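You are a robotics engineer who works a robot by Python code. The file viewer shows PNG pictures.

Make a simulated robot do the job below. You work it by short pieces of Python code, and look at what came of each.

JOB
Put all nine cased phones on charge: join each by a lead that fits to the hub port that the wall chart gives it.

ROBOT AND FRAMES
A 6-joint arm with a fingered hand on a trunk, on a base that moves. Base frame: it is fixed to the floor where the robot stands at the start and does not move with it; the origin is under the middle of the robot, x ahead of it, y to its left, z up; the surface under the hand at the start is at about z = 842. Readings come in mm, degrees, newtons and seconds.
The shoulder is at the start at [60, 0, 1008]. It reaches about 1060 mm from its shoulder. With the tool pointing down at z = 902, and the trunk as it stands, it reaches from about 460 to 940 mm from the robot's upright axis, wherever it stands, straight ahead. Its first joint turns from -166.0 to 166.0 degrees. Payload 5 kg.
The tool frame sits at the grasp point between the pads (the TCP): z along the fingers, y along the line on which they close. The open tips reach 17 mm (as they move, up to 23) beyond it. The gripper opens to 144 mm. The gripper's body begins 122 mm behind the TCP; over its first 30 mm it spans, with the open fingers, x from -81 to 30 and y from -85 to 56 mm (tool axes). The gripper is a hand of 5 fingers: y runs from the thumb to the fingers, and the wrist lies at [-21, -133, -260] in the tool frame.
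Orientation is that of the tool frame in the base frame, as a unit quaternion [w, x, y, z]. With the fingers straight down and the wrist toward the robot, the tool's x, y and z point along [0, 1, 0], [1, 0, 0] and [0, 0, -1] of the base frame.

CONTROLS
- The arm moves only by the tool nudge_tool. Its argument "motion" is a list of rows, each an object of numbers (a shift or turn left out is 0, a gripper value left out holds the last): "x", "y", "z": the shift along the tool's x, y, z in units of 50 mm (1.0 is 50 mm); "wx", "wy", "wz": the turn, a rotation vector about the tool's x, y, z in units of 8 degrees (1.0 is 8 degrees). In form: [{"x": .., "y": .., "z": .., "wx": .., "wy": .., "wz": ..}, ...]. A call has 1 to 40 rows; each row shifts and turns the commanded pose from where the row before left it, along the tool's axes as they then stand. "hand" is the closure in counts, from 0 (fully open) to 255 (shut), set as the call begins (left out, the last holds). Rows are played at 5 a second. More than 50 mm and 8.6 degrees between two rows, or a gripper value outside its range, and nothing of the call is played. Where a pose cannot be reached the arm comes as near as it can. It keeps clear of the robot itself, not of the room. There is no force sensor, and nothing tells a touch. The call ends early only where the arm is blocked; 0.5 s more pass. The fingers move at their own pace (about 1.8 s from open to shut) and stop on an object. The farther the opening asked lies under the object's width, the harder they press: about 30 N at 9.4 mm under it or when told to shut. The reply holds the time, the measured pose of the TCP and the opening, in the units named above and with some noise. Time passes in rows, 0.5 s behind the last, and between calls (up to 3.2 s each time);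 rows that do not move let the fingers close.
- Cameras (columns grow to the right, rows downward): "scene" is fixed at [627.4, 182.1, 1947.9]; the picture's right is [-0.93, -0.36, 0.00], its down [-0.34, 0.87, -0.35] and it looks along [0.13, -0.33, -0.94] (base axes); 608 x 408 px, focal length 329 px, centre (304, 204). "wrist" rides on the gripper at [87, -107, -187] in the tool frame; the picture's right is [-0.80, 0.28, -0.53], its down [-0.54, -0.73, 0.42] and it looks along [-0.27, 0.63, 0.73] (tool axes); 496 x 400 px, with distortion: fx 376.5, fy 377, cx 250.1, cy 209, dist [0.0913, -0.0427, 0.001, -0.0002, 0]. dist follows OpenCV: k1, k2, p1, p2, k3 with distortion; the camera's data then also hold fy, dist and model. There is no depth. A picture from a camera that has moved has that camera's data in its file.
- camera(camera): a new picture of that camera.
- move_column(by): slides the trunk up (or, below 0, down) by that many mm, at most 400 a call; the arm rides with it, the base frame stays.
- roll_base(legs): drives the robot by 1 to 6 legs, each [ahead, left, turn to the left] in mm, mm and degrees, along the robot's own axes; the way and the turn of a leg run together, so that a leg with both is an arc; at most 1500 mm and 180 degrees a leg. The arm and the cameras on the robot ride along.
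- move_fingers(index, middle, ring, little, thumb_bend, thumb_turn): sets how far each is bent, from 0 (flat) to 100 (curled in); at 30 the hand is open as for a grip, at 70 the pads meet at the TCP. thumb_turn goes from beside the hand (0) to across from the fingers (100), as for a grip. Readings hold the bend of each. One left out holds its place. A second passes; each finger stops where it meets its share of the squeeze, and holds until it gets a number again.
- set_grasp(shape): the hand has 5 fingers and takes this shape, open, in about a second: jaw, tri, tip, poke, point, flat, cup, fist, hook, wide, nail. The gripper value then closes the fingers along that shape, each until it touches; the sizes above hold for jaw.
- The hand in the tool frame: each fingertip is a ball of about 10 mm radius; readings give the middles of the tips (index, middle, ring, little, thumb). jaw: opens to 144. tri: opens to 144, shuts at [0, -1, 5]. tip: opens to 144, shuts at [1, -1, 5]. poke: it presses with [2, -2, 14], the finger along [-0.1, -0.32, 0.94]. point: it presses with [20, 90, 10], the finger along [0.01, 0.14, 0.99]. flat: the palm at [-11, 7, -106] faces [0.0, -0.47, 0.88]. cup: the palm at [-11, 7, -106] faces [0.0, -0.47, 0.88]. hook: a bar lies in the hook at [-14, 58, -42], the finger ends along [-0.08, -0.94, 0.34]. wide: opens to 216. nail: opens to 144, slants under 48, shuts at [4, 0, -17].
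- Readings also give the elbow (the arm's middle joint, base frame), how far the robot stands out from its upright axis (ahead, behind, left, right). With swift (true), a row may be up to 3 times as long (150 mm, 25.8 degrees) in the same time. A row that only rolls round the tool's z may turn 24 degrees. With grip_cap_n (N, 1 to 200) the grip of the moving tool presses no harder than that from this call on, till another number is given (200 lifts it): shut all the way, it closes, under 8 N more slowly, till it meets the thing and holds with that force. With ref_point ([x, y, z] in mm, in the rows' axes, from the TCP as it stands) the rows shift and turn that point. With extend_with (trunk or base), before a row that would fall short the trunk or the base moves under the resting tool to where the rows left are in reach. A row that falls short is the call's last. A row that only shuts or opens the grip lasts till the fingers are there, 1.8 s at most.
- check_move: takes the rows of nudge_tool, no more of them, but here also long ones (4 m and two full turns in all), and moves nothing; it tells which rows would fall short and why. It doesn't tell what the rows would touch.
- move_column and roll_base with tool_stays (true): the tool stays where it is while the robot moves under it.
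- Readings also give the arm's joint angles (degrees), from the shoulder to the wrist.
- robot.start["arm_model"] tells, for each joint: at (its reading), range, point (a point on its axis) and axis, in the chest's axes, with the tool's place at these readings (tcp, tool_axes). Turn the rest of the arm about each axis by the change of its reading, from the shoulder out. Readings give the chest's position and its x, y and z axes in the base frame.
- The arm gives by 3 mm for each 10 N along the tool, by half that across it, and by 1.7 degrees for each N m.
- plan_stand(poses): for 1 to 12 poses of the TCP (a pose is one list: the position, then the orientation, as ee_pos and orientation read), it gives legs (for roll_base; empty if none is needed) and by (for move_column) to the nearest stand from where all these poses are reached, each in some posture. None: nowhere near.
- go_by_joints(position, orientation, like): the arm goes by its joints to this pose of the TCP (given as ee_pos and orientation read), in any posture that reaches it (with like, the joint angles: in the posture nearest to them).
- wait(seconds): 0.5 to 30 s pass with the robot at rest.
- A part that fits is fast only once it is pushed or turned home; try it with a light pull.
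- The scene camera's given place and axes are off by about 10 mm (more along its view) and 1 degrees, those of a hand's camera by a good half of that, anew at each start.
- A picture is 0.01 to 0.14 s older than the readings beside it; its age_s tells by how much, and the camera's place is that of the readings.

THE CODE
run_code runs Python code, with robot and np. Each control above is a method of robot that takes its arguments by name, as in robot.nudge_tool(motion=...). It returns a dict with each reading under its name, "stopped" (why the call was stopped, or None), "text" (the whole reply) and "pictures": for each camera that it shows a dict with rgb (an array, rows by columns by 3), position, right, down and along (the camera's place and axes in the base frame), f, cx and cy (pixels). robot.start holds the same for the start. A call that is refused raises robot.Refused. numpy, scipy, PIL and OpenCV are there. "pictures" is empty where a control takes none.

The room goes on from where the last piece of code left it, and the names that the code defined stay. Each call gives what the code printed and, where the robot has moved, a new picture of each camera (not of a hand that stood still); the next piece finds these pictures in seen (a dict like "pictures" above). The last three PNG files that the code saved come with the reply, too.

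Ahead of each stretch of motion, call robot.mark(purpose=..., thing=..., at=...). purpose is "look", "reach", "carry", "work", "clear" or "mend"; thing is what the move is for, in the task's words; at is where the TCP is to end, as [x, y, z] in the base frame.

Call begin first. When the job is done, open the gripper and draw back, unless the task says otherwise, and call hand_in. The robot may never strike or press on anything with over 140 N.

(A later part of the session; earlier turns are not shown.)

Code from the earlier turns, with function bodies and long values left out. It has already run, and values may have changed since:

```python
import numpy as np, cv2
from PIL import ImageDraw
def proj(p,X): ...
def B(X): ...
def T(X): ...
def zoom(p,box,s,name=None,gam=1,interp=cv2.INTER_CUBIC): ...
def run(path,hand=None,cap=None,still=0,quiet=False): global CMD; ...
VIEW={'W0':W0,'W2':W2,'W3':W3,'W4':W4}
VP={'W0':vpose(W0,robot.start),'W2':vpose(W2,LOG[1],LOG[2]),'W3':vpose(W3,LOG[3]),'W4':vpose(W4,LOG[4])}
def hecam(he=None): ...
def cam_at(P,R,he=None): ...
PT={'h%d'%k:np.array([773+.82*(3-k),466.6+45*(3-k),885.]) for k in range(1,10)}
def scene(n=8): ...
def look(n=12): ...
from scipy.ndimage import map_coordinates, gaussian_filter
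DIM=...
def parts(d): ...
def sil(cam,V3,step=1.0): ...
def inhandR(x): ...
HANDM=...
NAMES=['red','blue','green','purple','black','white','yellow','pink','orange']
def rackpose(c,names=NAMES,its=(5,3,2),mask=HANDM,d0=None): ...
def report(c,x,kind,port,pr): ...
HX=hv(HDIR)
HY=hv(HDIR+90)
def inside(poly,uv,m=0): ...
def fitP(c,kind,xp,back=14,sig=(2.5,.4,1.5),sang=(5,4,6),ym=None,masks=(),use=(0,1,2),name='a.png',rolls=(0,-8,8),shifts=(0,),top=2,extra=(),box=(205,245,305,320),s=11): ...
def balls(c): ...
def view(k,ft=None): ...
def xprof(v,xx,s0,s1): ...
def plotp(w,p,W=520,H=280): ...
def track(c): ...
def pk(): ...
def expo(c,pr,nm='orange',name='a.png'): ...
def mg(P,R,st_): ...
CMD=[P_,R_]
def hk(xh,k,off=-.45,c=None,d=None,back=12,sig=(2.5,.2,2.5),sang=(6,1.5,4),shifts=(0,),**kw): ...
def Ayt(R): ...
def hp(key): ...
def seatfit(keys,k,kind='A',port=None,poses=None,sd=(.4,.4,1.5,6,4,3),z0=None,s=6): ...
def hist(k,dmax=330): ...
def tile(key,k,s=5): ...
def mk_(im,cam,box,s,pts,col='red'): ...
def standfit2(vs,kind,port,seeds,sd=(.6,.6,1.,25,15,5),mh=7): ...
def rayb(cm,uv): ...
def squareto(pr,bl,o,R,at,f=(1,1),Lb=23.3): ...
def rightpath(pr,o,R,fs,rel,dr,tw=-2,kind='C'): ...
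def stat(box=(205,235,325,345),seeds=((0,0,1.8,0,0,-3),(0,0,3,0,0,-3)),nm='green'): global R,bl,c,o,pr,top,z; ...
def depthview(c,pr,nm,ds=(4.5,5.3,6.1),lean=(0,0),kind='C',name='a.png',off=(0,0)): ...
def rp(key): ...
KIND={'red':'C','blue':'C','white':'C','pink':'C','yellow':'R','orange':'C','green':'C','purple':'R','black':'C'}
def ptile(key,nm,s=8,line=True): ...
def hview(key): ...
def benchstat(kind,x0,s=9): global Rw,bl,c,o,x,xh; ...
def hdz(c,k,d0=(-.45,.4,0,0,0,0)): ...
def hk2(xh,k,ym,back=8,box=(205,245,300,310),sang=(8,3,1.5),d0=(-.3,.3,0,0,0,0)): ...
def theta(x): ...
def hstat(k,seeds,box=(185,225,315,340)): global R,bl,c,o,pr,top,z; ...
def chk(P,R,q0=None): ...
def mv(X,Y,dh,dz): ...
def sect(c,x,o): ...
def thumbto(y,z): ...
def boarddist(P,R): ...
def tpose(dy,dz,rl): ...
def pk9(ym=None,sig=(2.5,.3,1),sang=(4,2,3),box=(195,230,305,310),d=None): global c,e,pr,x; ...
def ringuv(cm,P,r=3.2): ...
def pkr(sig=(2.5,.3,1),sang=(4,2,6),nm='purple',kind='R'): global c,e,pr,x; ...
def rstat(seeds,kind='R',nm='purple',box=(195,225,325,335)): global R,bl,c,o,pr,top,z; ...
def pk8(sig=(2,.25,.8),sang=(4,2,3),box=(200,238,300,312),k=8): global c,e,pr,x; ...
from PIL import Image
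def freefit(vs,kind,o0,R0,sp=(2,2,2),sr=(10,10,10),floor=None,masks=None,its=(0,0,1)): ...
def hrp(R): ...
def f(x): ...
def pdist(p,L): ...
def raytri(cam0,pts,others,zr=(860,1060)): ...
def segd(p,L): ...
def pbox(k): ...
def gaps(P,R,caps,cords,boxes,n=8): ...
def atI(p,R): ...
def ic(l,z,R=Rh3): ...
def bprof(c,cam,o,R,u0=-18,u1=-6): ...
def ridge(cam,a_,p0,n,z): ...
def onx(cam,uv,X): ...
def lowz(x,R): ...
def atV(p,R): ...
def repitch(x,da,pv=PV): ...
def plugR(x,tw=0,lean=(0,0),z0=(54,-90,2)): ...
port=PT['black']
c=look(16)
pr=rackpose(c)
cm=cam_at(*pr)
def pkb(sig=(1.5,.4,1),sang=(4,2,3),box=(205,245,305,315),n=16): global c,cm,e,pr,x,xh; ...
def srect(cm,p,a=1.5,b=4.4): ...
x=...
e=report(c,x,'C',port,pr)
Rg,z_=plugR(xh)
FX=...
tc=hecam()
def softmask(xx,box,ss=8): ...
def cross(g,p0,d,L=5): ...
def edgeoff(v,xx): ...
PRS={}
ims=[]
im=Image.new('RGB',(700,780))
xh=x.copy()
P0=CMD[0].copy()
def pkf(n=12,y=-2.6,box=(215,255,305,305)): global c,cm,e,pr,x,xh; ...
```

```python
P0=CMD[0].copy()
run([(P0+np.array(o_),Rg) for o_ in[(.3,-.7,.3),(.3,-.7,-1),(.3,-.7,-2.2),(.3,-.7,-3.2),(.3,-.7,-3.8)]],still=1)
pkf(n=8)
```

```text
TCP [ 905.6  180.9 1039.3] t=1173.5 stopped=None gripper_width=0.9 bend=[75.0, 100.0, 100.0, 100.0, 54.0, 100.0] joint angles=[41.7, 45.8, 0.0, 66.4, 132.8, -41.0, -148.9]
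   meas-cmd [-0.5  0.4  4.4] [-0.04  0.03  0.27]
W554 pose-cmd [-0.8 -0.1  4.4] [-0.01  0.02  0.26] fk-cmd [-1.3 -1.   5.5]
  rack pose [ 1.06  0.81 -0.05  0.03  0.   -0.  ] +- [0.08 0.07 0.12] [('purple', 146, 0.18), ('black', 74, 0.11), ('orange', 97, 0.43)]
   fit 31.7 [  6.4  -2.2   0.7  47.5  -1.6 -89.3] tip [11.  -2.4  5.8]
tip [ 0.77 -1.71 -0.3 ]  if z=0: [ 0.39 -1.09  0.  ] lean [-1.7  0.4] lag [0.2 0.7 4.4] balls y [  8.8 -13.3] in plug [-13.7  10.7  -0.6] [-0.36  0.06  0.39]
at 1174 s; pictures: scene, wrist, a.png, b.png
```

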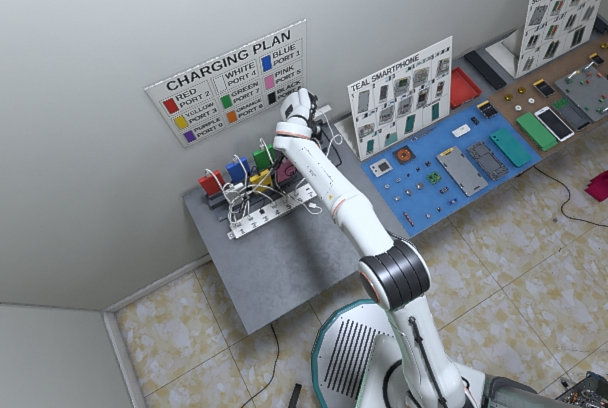

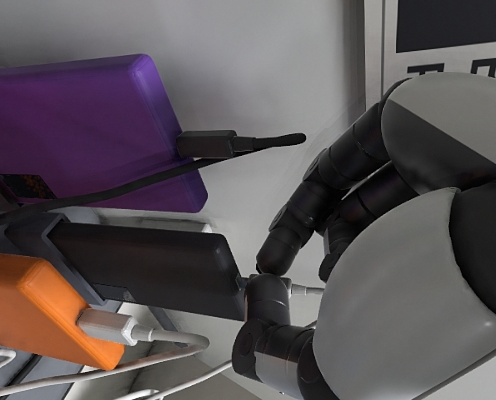

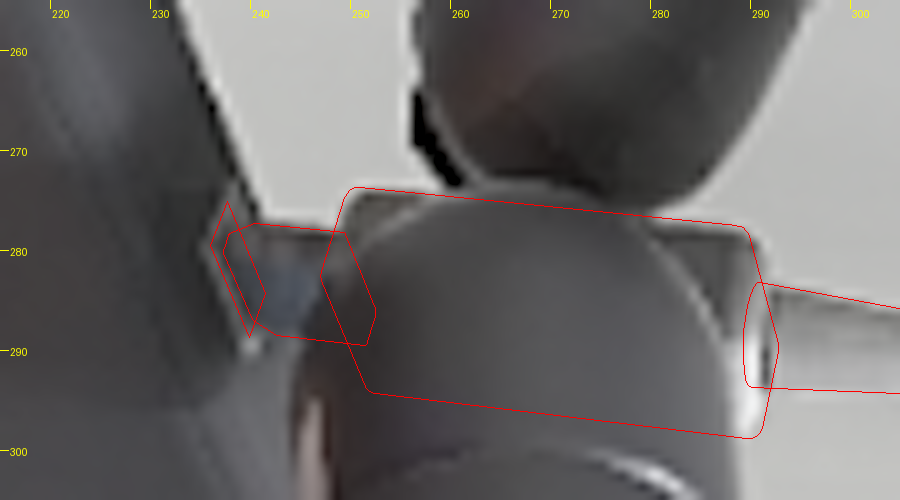

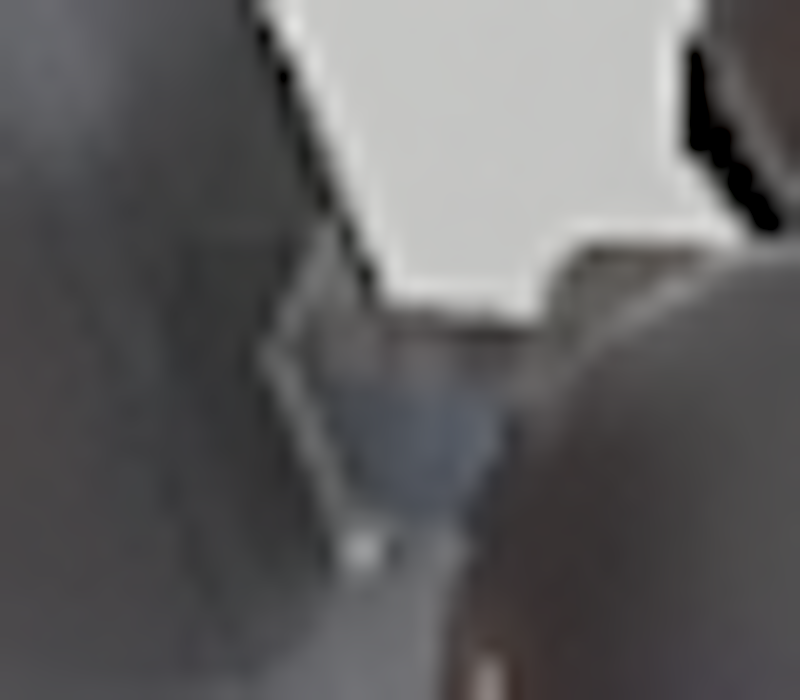

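```python
P0=CMD[0].copy()
for i,o_ in enumerate([(-.3,.8,1.0),(-.6,1.4,.8),(-.8,1.9,.6)]):
    run([(P0+np.array(o_),Rg)]*2,quiet=True); pkf(n=6)
    lw=pr[1]@np.array([-.37,.48,.79]); e0=e-lw*e[2]/lw[2]
    if e0[1]>-.45: break
```

```text
TCP [ 905.2  181.2 1039.6] t=1174.3 gripper_width=1.0
   meas-cmd [-0.6 -0.1  3.7] [0.02 0.16 0.33]
W555 pose-cmd [-0.9 -0.6  3.7] [0.01 0.1  0.29] fk-cmd [-1.  -0.4  5. ]
  rack pose [ 1.06  0.83 -0.09  0.02 -0.   -0.02] +- [0.08 0.07 0.12] [('purple', 145, 0.19), ('black', 73, 0.11), ('orange', 97, 0.38)]
   fit 26.0 [  6.8  -2.2   0.6  46.6  -2.1 -89.8] tip [11.5 -2.4  5.6]
tip [ 0.35 -0.99 -0.36]  if z=0: [-0.11 -0.25 -0.  ] lean [-2.2  1.4] lag [0.1 0.2 3.6] balls y [  8.6 -13.1] in plug [-13.7  10.8  -0.6] [-0.24  0.27  0.17]
at 1174 s; pictures: scene, wrist, a.png, b.png
```

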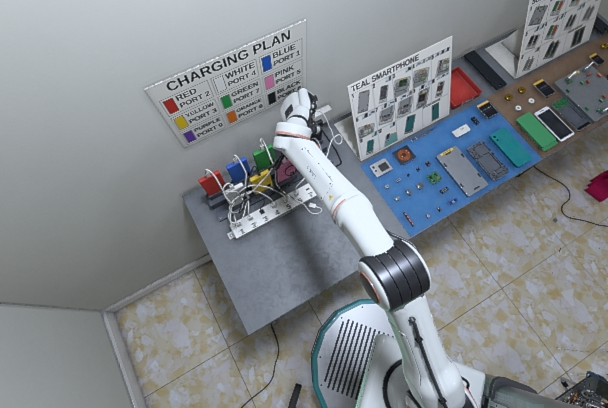

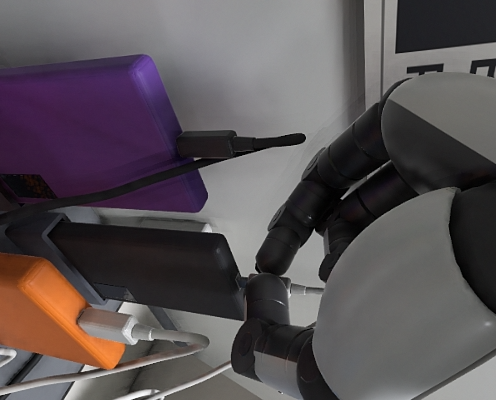

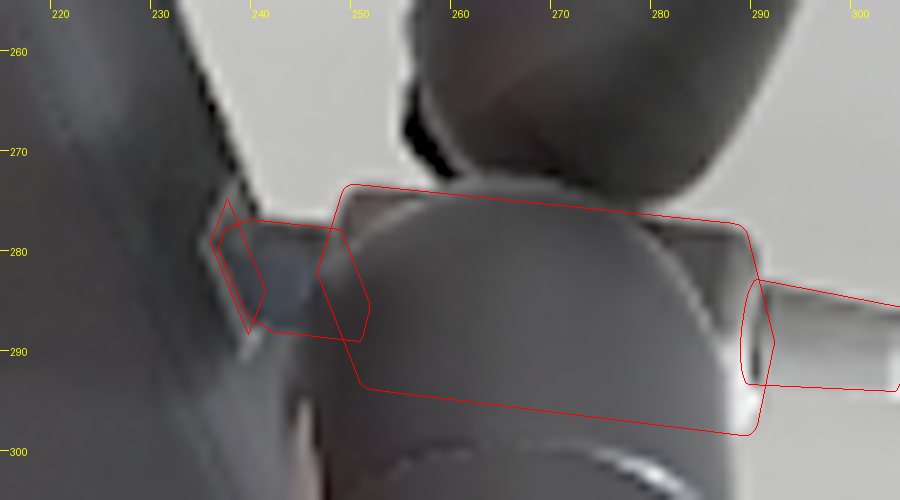

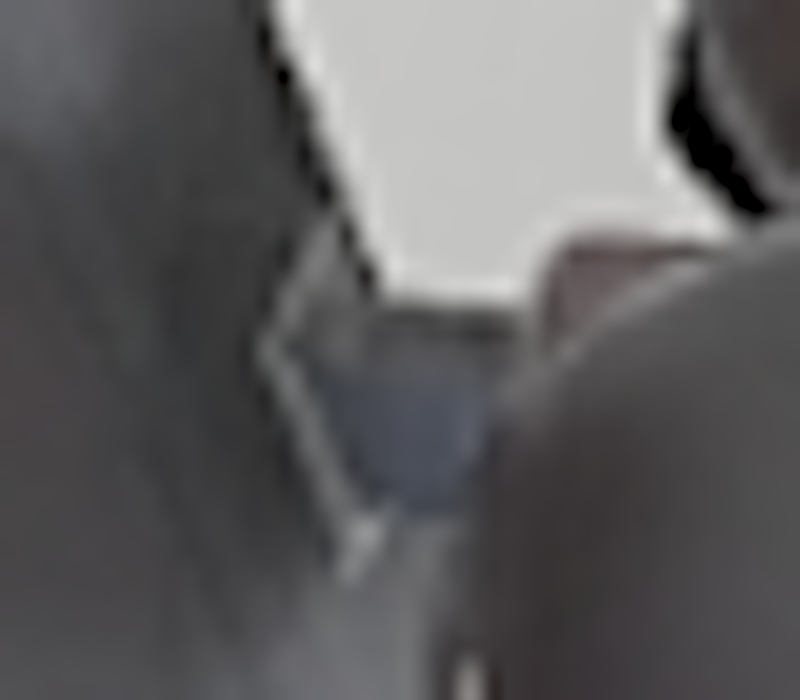

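```python
print(KIND, list(DIM.keys()), {k:{a:round(float(b),1) for a,b in v.items()} for k,v in DIM.items()})
def sock(v,cam,p,s=30,name=None):
    xs=np.arange(4.5,-4.5,-1/s); ys=np.arange(8,-8,-1/s); Y,X=np.meshgrid(ys,xs); uv=proj(cam,B(p+X[...,None]*HX+Y[...,None]*HY)).astype(np.float32)-.5
    a=cv2.remap(v['f32'].astype(np.float32),uv[...,0],uv[...,1],cv2.INTER_CUBIC); lo,hi=np.percentile(a,1),np.percentile(a[a<170] if (a<170).mean()>.5 else a,99.5); im=Image.fromarray((255*np.clip((a-lo)/(hi-lo),0,1)).astype(np.uint8)); d=ImageDraw.Draw(im)
    for k in range(-7,8): d.line([((8-k)*s,0),((8-k)*s,8)],fill='yellow')
    for k in range(-4,5): d.line([(0,(4.5-k)*s),(8,(4.5-k)*s)],fill='yellow')
    d.rectangle([(8-4.15)*s,(4.5-1.25)*s,(8+4.15)*s,(4.5+1.25)*s],outline='red'); return im
# earlier wrist views that saw each C socket from near and high
cand={}
for k in VIEW:
    if k not in VP or not k.startswith('W'): continue
    cam=cam_at(*VP[k]); C=T(cam['position'])
    for nm in NAMES:
        d_=C-PT[nm]; r_=np.linalg.norm(d_); m=proj(cam,B(PT[nm]))
        if d_[2]>0 and (B(PT[nm])-cam['position'])@cam['along']>50 and 20<m[0]<476 and 20<m[1]<380 and not inside(HANDM,m[None]).any(): cand.setdefault(nm,[]).append((round(d_[2]/r_/r_*1000,2),k))
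for nm in cand: print(nm,sorted(cand[nm],reverse=True)[:14])
sock(view('W546'),cam_at(*PRS['W546']),port,s=45).save('a.png')
```

```text
{'red': 'C', 'blue': 'C', 'white': 'C', 'pink': 'C', 'yellow': 'R', 'orange': 'C', 'green': 'C', 'purple': 'R', 'black': 'C'} ['A', 'C', 'R'] {'A': {'Lb': 23.3, 'Wb': 15.6, 'Tb': 8.3, 'rb': 1.1, 'Ls': 9.2, 'Ws': 12.0, 'Ts': 4.5, 'rs': 0.5, 'ch': 2.0, 'cd': 0.9, 'Lo': 8.0, 'r0': 2.9, 'r1': 2.2}, 'C': {'Lb': 23.3, 'Wb': 12.0, 'Tb': 6.5, 'rb': 0.8, 'Ls': 6.9, 'Ws': 8.3, 'Ts': 2.5, 'rs': 0.5, 'ch': 1.5, 'cd': 0.6, 'Lo': 8.0, 'r0': 2.8, 'r1': 2.2}, 'R': {'Lb': 23.3, 'Wb': 8.6, 'Tb': 8.6, 'rb': 1.3, 'Ls': 9.5, 'Ws': 5.7, 'Ts': 5.7, 'rs': 2.8, 'ch': 2.2, 'cd': 1.3, 'Lo': 8.7, 'r0': 2.8, 'r1': 2.2}}
purple [(np.float64(3.51), 'W551'), (np.float64(3.51), 'W550'), (np.float64(3.51), 'W549'), (np.float64(3.49), 'W546'), (np.float64(3.38), 'W554'), (np.float64(3.38), 'W553'), (np.float64(3.37), 'W555'), (np.float64(3.36), 'W552'), (np.float64(3.32), 'W547'), (np.float64(3.23), 'W548'), (np.float64(0.97), 'W489'), (np.float64(0.94), 'W488'), (np.float64(0.61), 'W0'), (np.float64(0.48), 'W498')]
black [(np.float64(2.1), 'W546'), (np.float64(0.68), 'W0')]
pink [(np.float64(4.24), 'W422'), (np.float64(4.2), 'W421'), (np.float64(4.16), 'W424'), (np.float64(4.15), 'W425'), (np.float64(4.15), 'W423'), (np.float64(4.13), 'W426'), (np.float64(3.96), 'W412'), (np.float64(3.95), 'W420'), (np.float64(3.76), 'W414'), (np.float64(3.64), 'W413'), (np.float64(3.26), 'W410'), (np.float64(3.15), 'W415'), (np.float64(2.89), 'W395'), (np.float64(2.87), 'W411')]
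orange [(np.float64(3.95), 'W551'), (np.float64(3.95), 'W550'), (np.float64(3.94), 'W549'), (np.float64(3.88), 'W547'), (np.float64(3.81), 'W548'), (np.float64(3.81), 'W546'), (np.float64(3.75), 'W554'), (np.float64(3.74), 'W555'), (np.float64(3.74), 'W553'), (np.float64(3.74), 'W552'), (np.float64(3.37), 'W495'), (np.float64(3.28), 'W496'), (np.float64(3.27), 'W497'), (np.float64(3.26), 'W494')]
red [(np.float64(2.69), 'W72'), (np.float64(2.64), 'W75'), (np.float64(2.6), 'W73'), (np.float64(2.58), 'W74'), (np.float64(2.49), 'W76'), (np.float64(1.67), 'W51'), (np.float64(1.03), 'W422'), (np.float64(1.03), 'W421'), (np.float64(0.96), 'W431'), (np.float64(0.91), 'W426'), (np.float64(0.91), 'W423'), (np.float64(0.9), 'W425'), (np.float64(0.89), 'W424'), (np.float64(0.89), 'W420')]
blue [(np.float64(2.43), 'W51'), (np.float64(1.63), 'W422'), (np.float64(1.63), 'W421'), (np.float64(1.46), 'W426'), (np.float64(1.46), 'W423'), (np.float64(1.43), 'W425'), (np.float64(1.43), 'W424'), (np.float64(1.41), 'W420'), (np.float64(0.99), 'W412'), (np.float64(0.79), 'W2'), (np.float64(0.73), 'W414'), (np.float64(0.73), 'W410'), (np.float64(0.71), 'W413'), (np.float64(0.64), 'W494')]
white [(np.float64(3.58), 'W72'), (np.float64(3.57), 'W73'), (np.float64(3.55), 'W75'), (np.float64(3.54), 'W74'), (np.float64(3.45), 'W76'), (np.float64(2.52), 'W51'), (np.float64(2.31), 'W60'), (np.float64(2.12), 'W84'), (np.float64(2.05), 'W86'), (np.float64(1.98), 'W85'), (np.float64(1.92), 'W64'), (np.float64(1.91), 'W61'), (np.float64(1.85), 'W68'), (np.float64(1.78), 'W65')]
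yellow [(np.float64(3.5), 'W51'), (np.float64(2.83), 'W422'), (np.float64(2.82), 'W421'), (np.float64(2.67), 'W423'), (np.float64(2.66), 'W426'), (np.float64(2.66), 'W425'), (np.float64(2.62), 'W424'), (np.float64(2.59), 'W420'), (np.float64(2.3), 'W412'), (np.float64(2.15), 'W126'), (np.float64(1.93), 'W414'), (np.float64(1.88), 'W413'), (np.float64(1.84), 'W410'), (np.float64(1.74), 'W411')]
green [(np.float64(0.98), 'W495'), (np.float64(0.98), 'W494'), (np.float64(0.88), 'W496'), (np.float64(0.87), 'W497'), (np.float64(0.79), 'W488'), (np.float64(0.73), 'W395'), (np.float64(0.62), 'W489'), (np.float64(0.51), 'W490'), (np.float64(0.43), 'W491'), (np.float64(0.38), 'W498'), (np.float64(0.38), 'W493'), (np.float64(0.38), 'W492'), (np.float64(0.17), 'W60'), (np.float64(0.17), 'W154')]
at 1174 s; pictures: a.png
```

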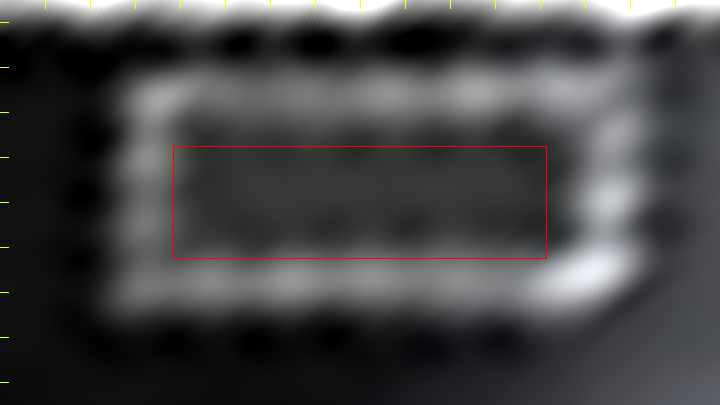

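```python
port=PT['black']+[.33,-.4,0]
P0=CMD[0].copy()
run([(P0+np.array(o_),Rg) for o_ in[(.3,0,1.2),(.8,0,1.6),(.8,0,.6),(.7,0,-.4),(.6,0,-.8)]],still=1,quiet=True); pkf(n=6)
```

```text
TCP [ 905.8  180.9 1039.8] t=1175.9 gripper_width=1.3
   meas-cmd [-0.5 -0.4  4.7] [-0.02  0.07  0.37]
W556 pose-cmd [-0.5 -0.6  4.2] [-0.05  0.03  0.37] fk-cmd [-0.8 -1.9  4.9]
  rack pose [ 1.16  0.92 -0.13  0.04  0.   -0.06] +- [0.08 0.07 0.12] [('purple', 146, 0.21), ('black', 73, 0.12), ('orange', 96, 0.38)]
   fit 28.1 [  5.8  -2.4   0.4  49.7  -3.1 -90.3] tip [10.2 -2.7  5.7]
tip [ 1.24 -2.58 -0.65]  if z=0: [ 0.41 -1.22  0.  ] lean [-3.  -1.8] lag [0.7 0.3 4.1] balls y [  7.1 -13. ] in plug [-13.6  10.5  -1.2] [ 0.33 -0.4  -0.07]
at 1176 s; pictures: scene, wrist, a.png, b.png
```

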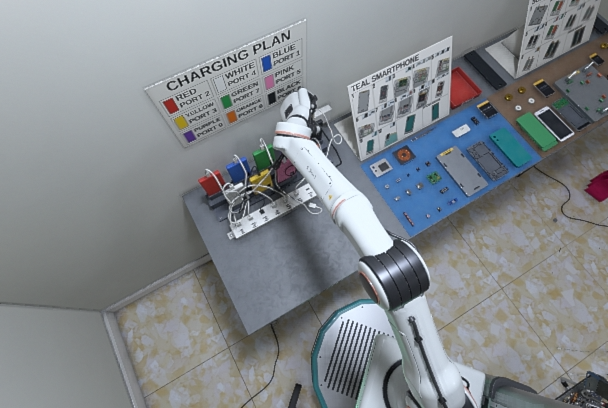

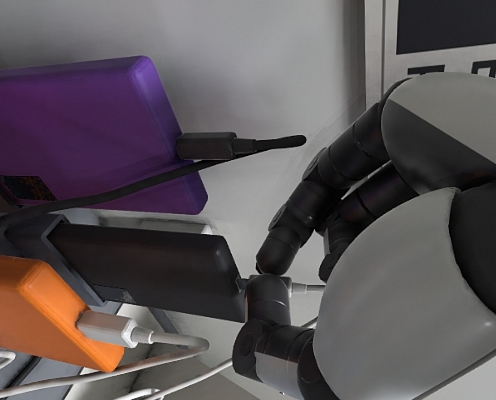

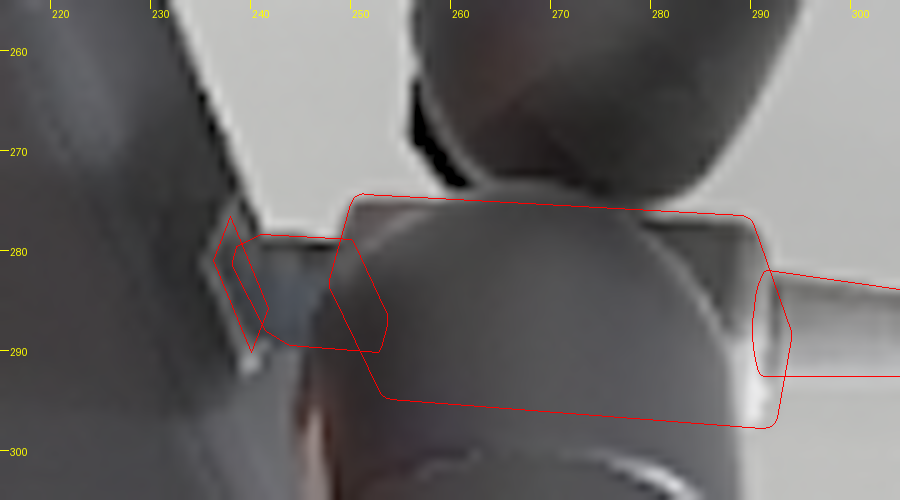

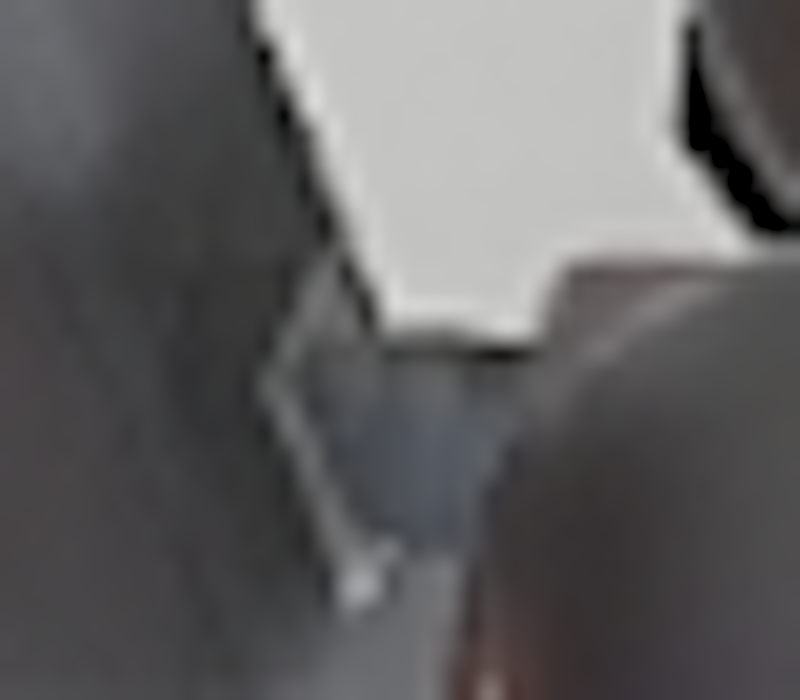

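```python
P0=CMD[0].copy()
run([(P0+np.array(o_),Rg) for o_ in[(0,0,2),(0,.5,4),(-.7,1.8,4.4),(-.8,1.9,4.4)]],still=1,quiet=True); pkf(n=6)
```

```text
TCP [ 905.6  183.8 1042.2] t=1177.0 gripper_width=0.8
   meas-cmd [0.  0.6 2.7] [-0.02  0.07  0.37]
W557 pose-cmd [-0.9  1.1  3.1] [0.01 0.06 0.35] fk-cmd [-1.4 -0.2  3.7]
  rack pose [ 0.9  -0.26 -0.39  0.01  0.01 -0.05] +- [0.09 0.08 0.12] [('purple', 142, 0.17), ('black', 72, 0.1), ('orange', 95, 0.43)]
   fit 18.3 [  7.1  -2.    0.1  49.   -3.  -89.9] tip [11.6 -2.4  5.3]
tip [-0.34  1.93  2.95]  if z=0: [ 3.44 -4.17  0.  ] lean [-3.  -1.1] lag [-0.   0.9  2.7] balls y [  8.7 -12.9] in plug [-13.6   9.3  -0.8] [-1.13  0.18 -0.6 ]
at 1177 s; pictures: scene, wrist, a.png, b.png
```

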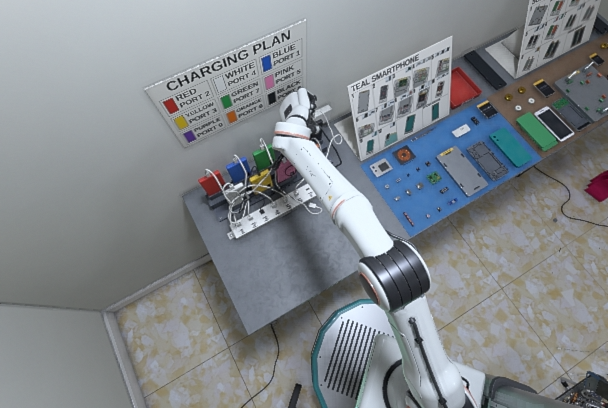

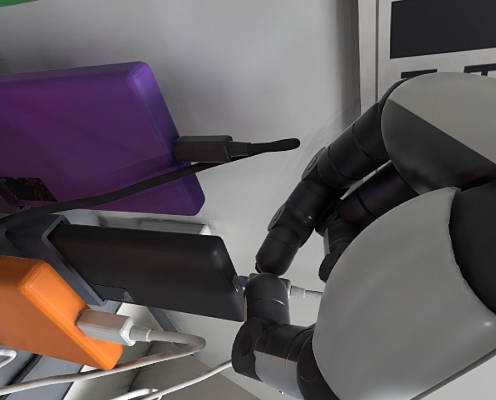

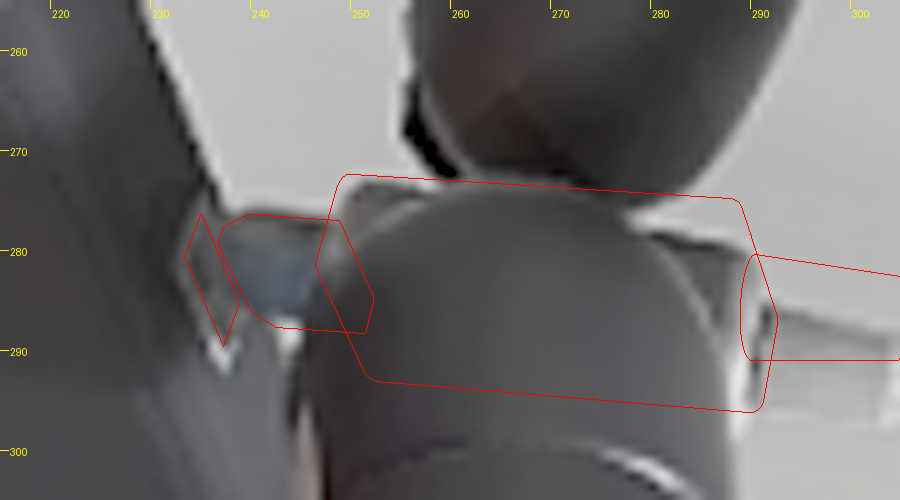

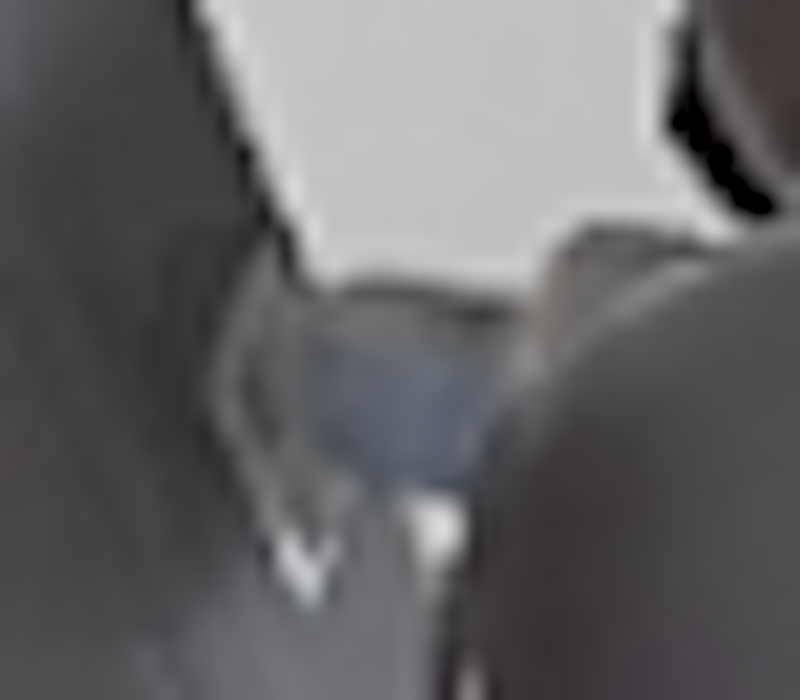

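```python
for a0 in (36,41):
    x0=np.array([7.6,-2.4,0,a0,-2,-89.]); x=fitP(c,'C',x0,back=14,sig=(1.5,.3,1),sang=(4,1.5,2),rolls=(0,),name='a.png',extra=[srect(cm,port)],box=(215,255,315,310),s=10)
    print('nails in plug',(inhandR(x).T@(np.array([4.8,-2.4,-6.5])-x[:3])).round(1),'balls',(inhandR(x).T@(balls(c).mean(0)-x[:3])).round(1)); e=report(c,x,'C',port,pr)
s=scene(8); zoom(s,(270,80,370,190),8,'b.png')
```

```text
fit 36.8 [  8.3  -2.5   0.2  36.9  -3.1 -89.5] tip [13.8 -2.9  4.3]
nails in plug [-6.8  3.3 -0.3] balls [-12.4  11.3  -0.4]
tip-port [-0.65  3.97  1.4 ] lean [-3.5 11. ] twist 1.9 pose-cmd [-0.   0.9  2.7]
   fit 38.5 [  7.5  -2.2   0.1  40.2  -1.2 -88.8] tip [12.8 -2.4  4.5]
nails in plug [-6.3  3.3 -0.4] balls [-12.3  11.   -0.4]
tip-port [-0.14  3.08  1.93] lean [-1.5  7.8] twist 1.2 pose-cmd [-0.   0.9  2.7]
at 1177 s; pictures: a.png, b.png
```

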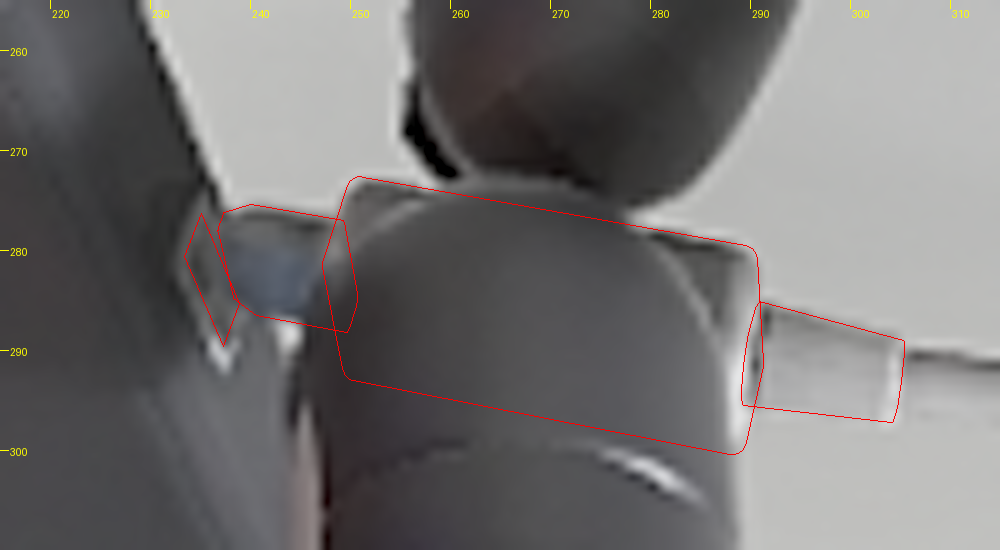

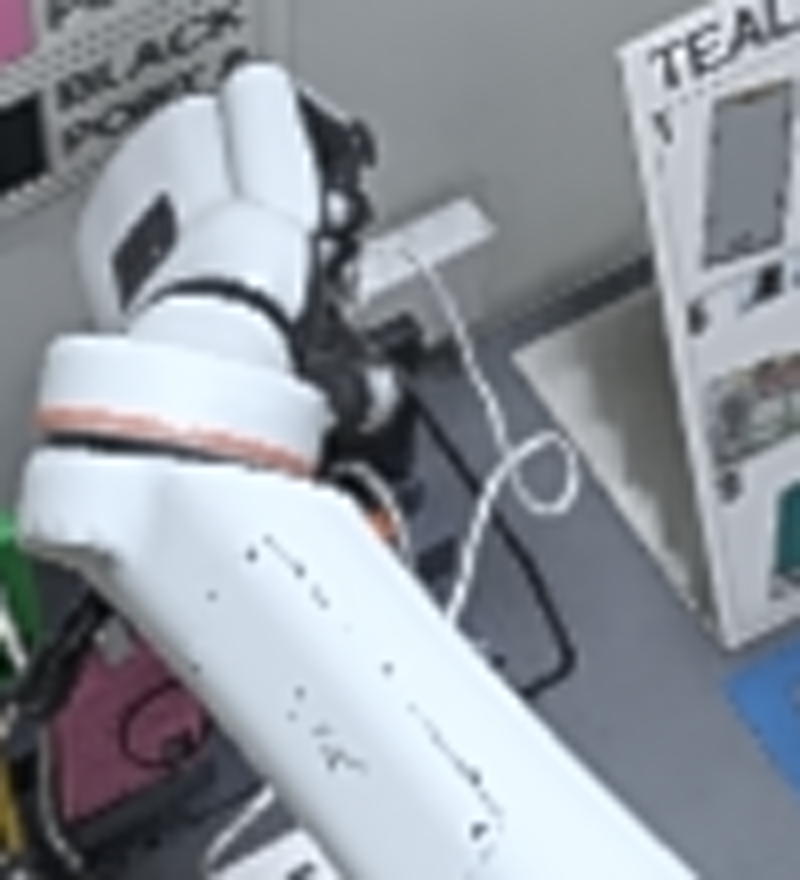

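```python
xh=np.array([7.9,-2.35,.15,38.5,-2,-89.]); P0=CMD[0].copy()
run([(P0+np.array(o_),Rg) for o_ in[(.3,-1.6,0),(.4,-3.0,-.3),(.4,-3.1,-1.5),(.4,-3.1,-2.8),(.4,-3.1,-4.0)]],still=1,quiet=True); pkf(n=6,box=(215,255,315,310))
```

```text
TCP [ 906.   179.9 1038.4] t=1178.8 gripper_width=1.1
   meas-cmd [ 0.  -0.2  2.9] [-0.02  0.07  0.37]
W558 pose-cmd [-0.4  0.2  2.8] [0.02 0.06 0.29] fk-cmd [-0.3 -0.5  5.2]
  rack pose [ 1.15  0.57  0.21  0.02  0.   -0.02] +- [0.08 0.07 0.12] [('purple', 146, 0.18), ('black', 74, 0.11), ('orange', 98, 0.42)]
   fit 24.2 [  6.6  -2.3  -0.1  41.1  -2.1 -89. ] tip [11.7 -2.6  4.4]
tip [ 0.82 -0.38 -0.59]  if z=0: [0.07 0.83 0.  ] lean [-2.4  6.9] lag [0.7 0.8 3.1] balls y [  8.6 -13.3] in plug [-12.2  11.9  -0.7] [-0.35  0.15  0.56]
at 1179 s; pictures: scene, wrist, a.png, b.png
```

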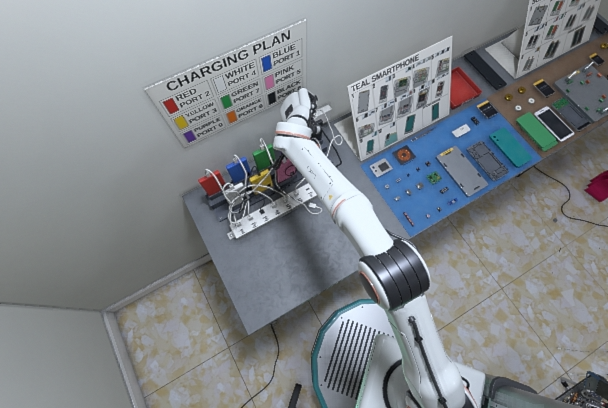

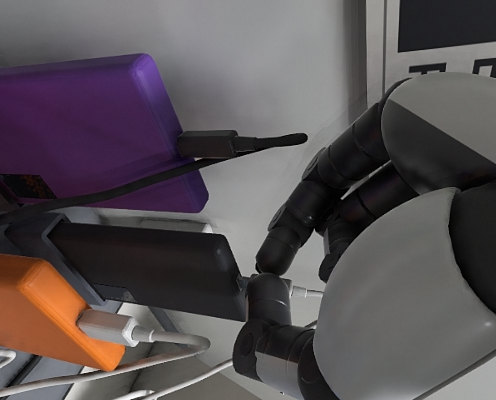

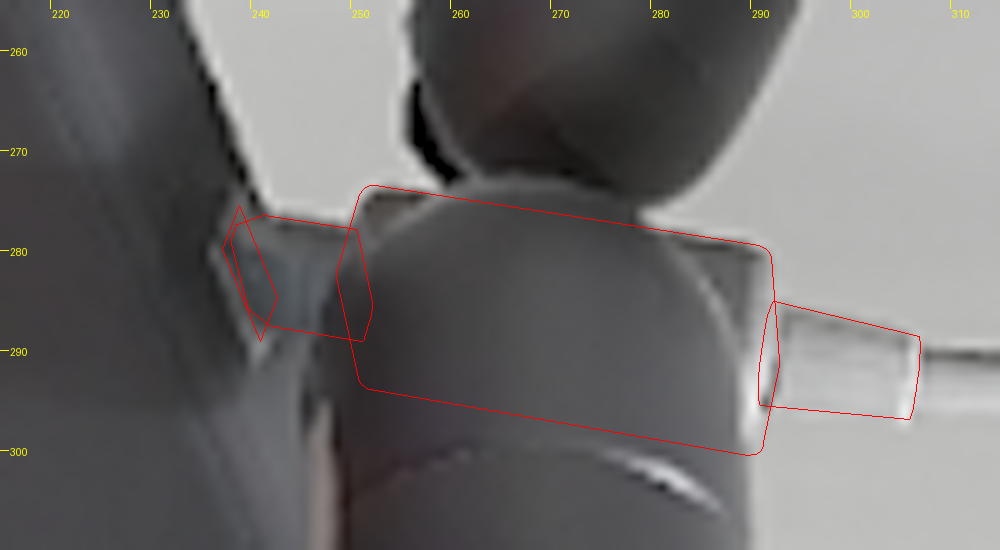

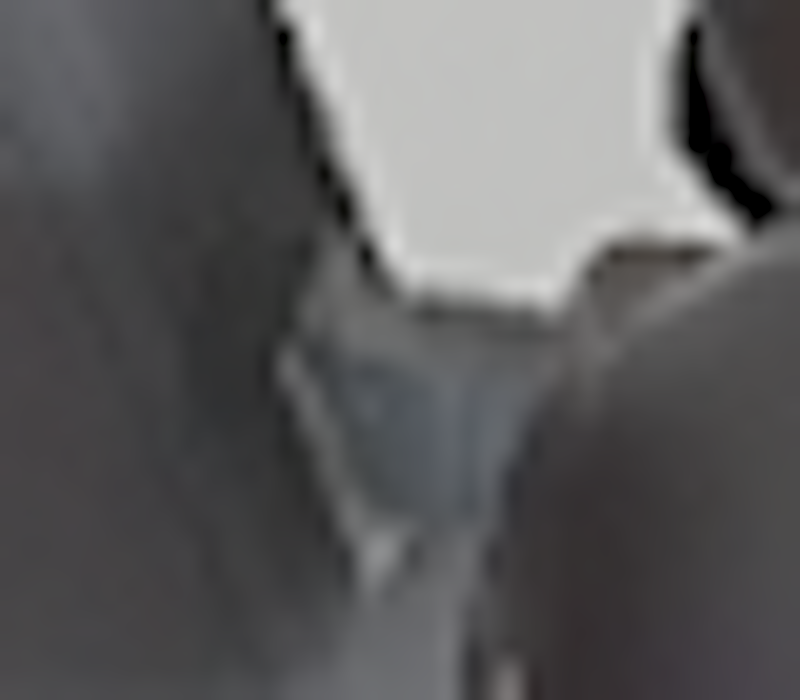

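```python
P0=CMD[0].copy()
run([(P0+np.array(o_),Rg) for o_ in[(-.6,-.3,.3),(-1.1,-.6,.2),(-1.3,-.7,-.4),(-.9,-.4,-1.0),(-.9,-.4,-1.5)]],still=1,quiet=True); pkf(n=6,box=(215,255,315,310))
```

```text
TCP [ 904.7  180.6 1038.4] t=1180.2 gripper_width=1.1
   meas-cmd [-0.4  0.9  4.4] [-0.07 -0.03  0.41]
W559 pose-cmd [-0.9  0.7  4. ] [ 0.02 -0.04  0.37] fk-cmd [-1.2  0.1  6. ]
  rack pose [ 1.07  0.16  0.42  0.01  0.03 -0.04] +- [0.08 0.07 0.12] [('purple', 146, 0.15), ('black', 74, 0.11), ('orange', 99, 0.42)]
   fit 19.4 [  7.   -1.9  -0.6  36.6   0.2 -88.5] tip [12.5 -1.9  3.5]
tip [-0.75  1.75  0.02]  if z=0: [-0.72  1.7   0.  ] lean [-0.  11.4] lag [0.1 0.9 4.4] balls y [  8.9 -12.8] in plug [-12.   11.6  -0.3] [-0.32  0.3   0.6 ]
at 1180 s; pictures: scene, wrist, a.png, b.png
```

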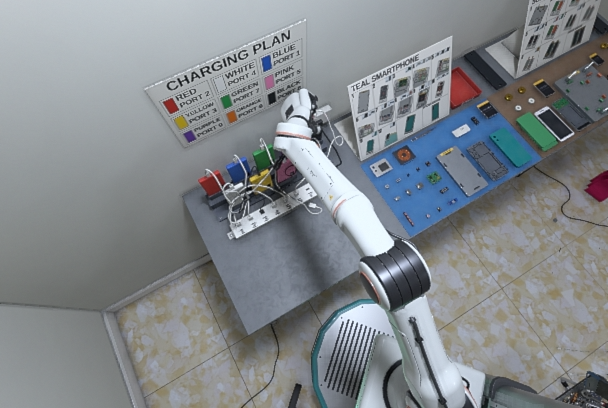

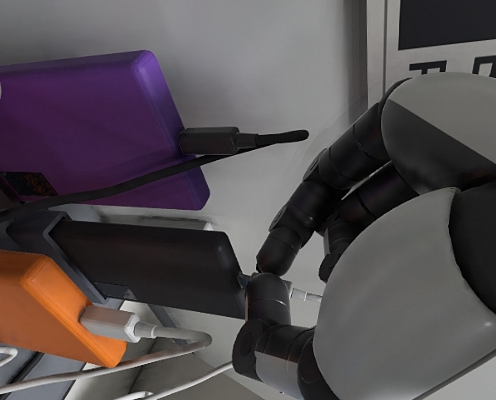

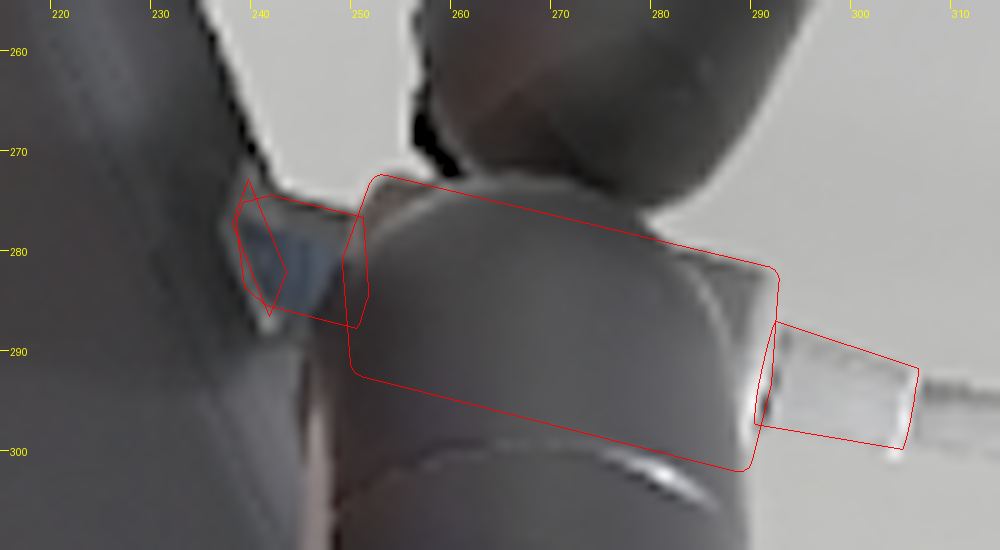

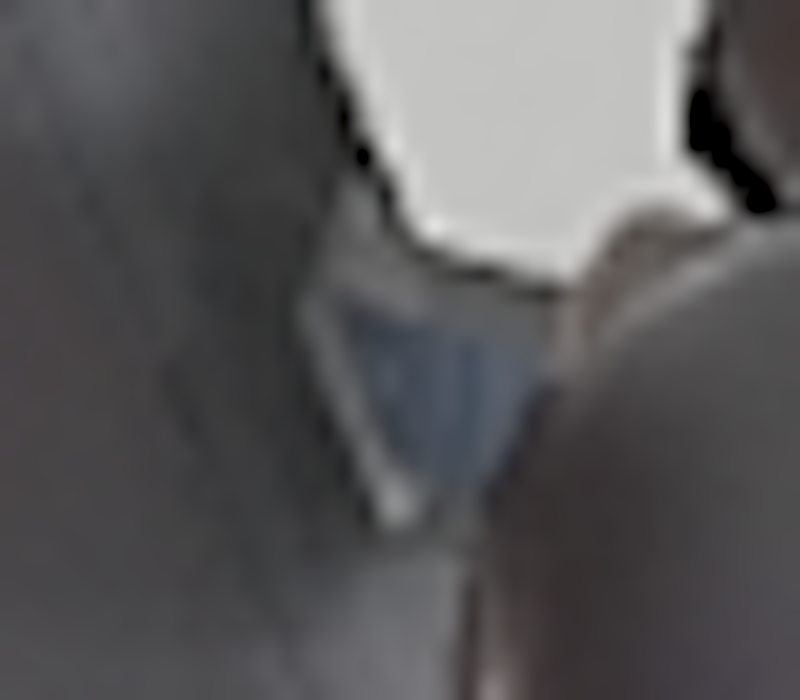

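```python
P0=CMD[0].copy(); xh[3]=42; xh[4]=-1
run([(P0+np.array(o_),Rg) for o_ in[(.2,.8,0),(.3,1.6,-.3),(.4,2.3,-.7),(.4,2.8,-1.2)]],still=1,quiet=True); pkf(n=6,box=(215,255,315,310))
```

```text
TCP [ 904.1  181.3 1038. ] t=1181.4 gripper_width=1.3
   meas-cmd [-1.3 -1.2  5.2] [-0.07 -0.03  0.41]
W560 pose-cmd [-1.3 -1.   4.4] [-0.04 -0.02  0.34] fk-cmd [-1.2 -2.   5.7]
  rack pose [ 1.29  0.85  0.55  0.03  0.01 -0.04] +- [0.08 0.07 0.11] [('purple', 147, 0.18), ('black', 72, 0.12), ('orange', 100, 0.4)]
   fit 22.0 [  5.9  -1.9  -0.3  41.1   0.1 -88.5] tip [11.1 -1.9  4.2]
tip [-0.44  1.8  -0.3 ]  if z=0: [-0.83  2.43  0.  ] lean [-0.1  6.8] lag [-0.  -0.2  5. ] balls y [  8.9 -13.3] in plug [-11.9  11.9  -0.7] [-0.24 -0.15  0.6 ]
at 1181 s; pictures: scene, wrist, a.png, b.png
```

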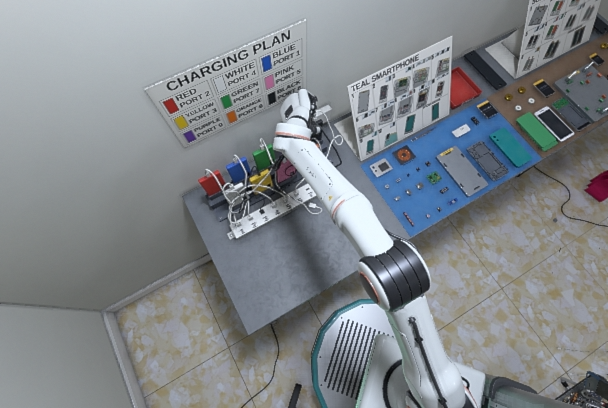

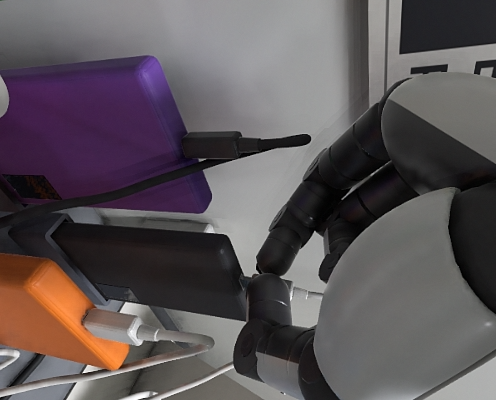

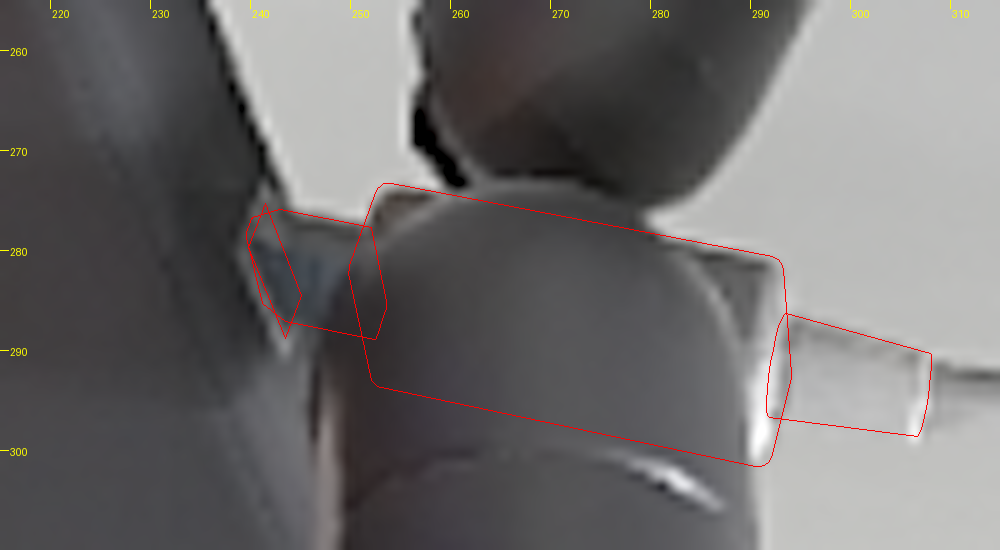

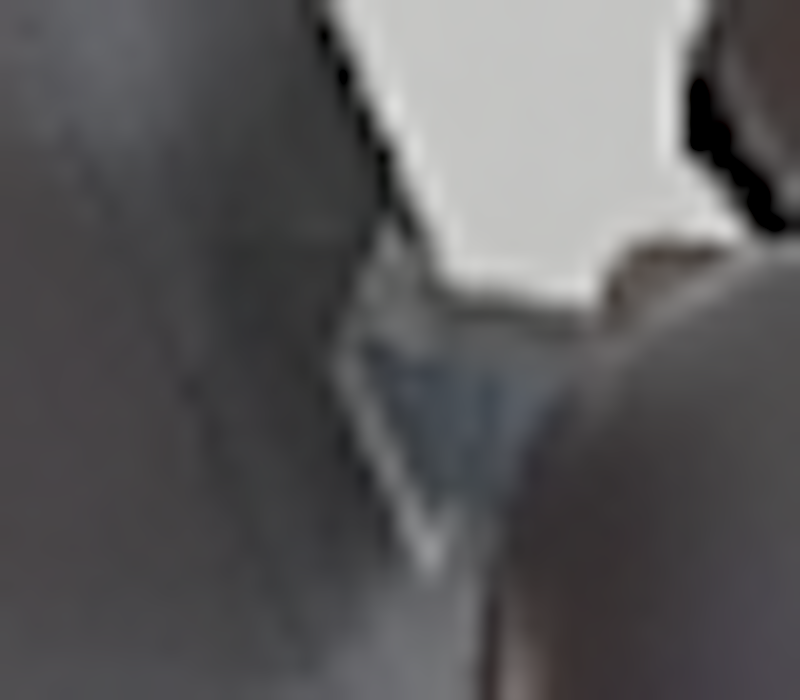

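```python
P0=CMD[0].copy(); xh[3]=45
run([(P0+np.array(o_),Rg) for o_ in[(.4,.7,-.2),(.9,1.3,-.5),(0,1.6,-.9),(-.5,1.6,-1.3),(.3,1.5,-1.7)]],still=1,quiet=True); pkf(n=6,box=(215,255,315,310))
```

```text
TCP [ 905.2  182.8 1037.1] t=1182.7 gripper_width=1.4
   meas-cmd [-0.5 -1.2  6. ] [-0.02  0.07  0.37]
W561 pose-cmd [-0.8 -1.3  5.8] [0.02 0.03 0.35] fk-cmd [-1.6 -2.2  6. ]
  rack pose [ 0.71  0.98 -0.42  0.    0.01 -0.05] +- [0.08 0.07 0.11] [('purple', 148, 0.16), ('black', 71, 0.11), ('orange', 102, 0.38)]
   fit 18.0 [  4.7  -2.1  -0.6  44.   -0.1 -89.2] tip [ 9.6 -2.2  4.2]
tip [-0.23  1.71 -0.58]  if z=0: [-0.99  2.94  0.  ] lean [-0.3  4. ] lag [-0.1 -0.3  5.4] balls y [  8.8 -13.2] in plug [-11.5  11.9  -0.2] [-0.57  0.14  0.6 ]
at 1183 s; pictures: scene, wrist, a.png, b.png
```

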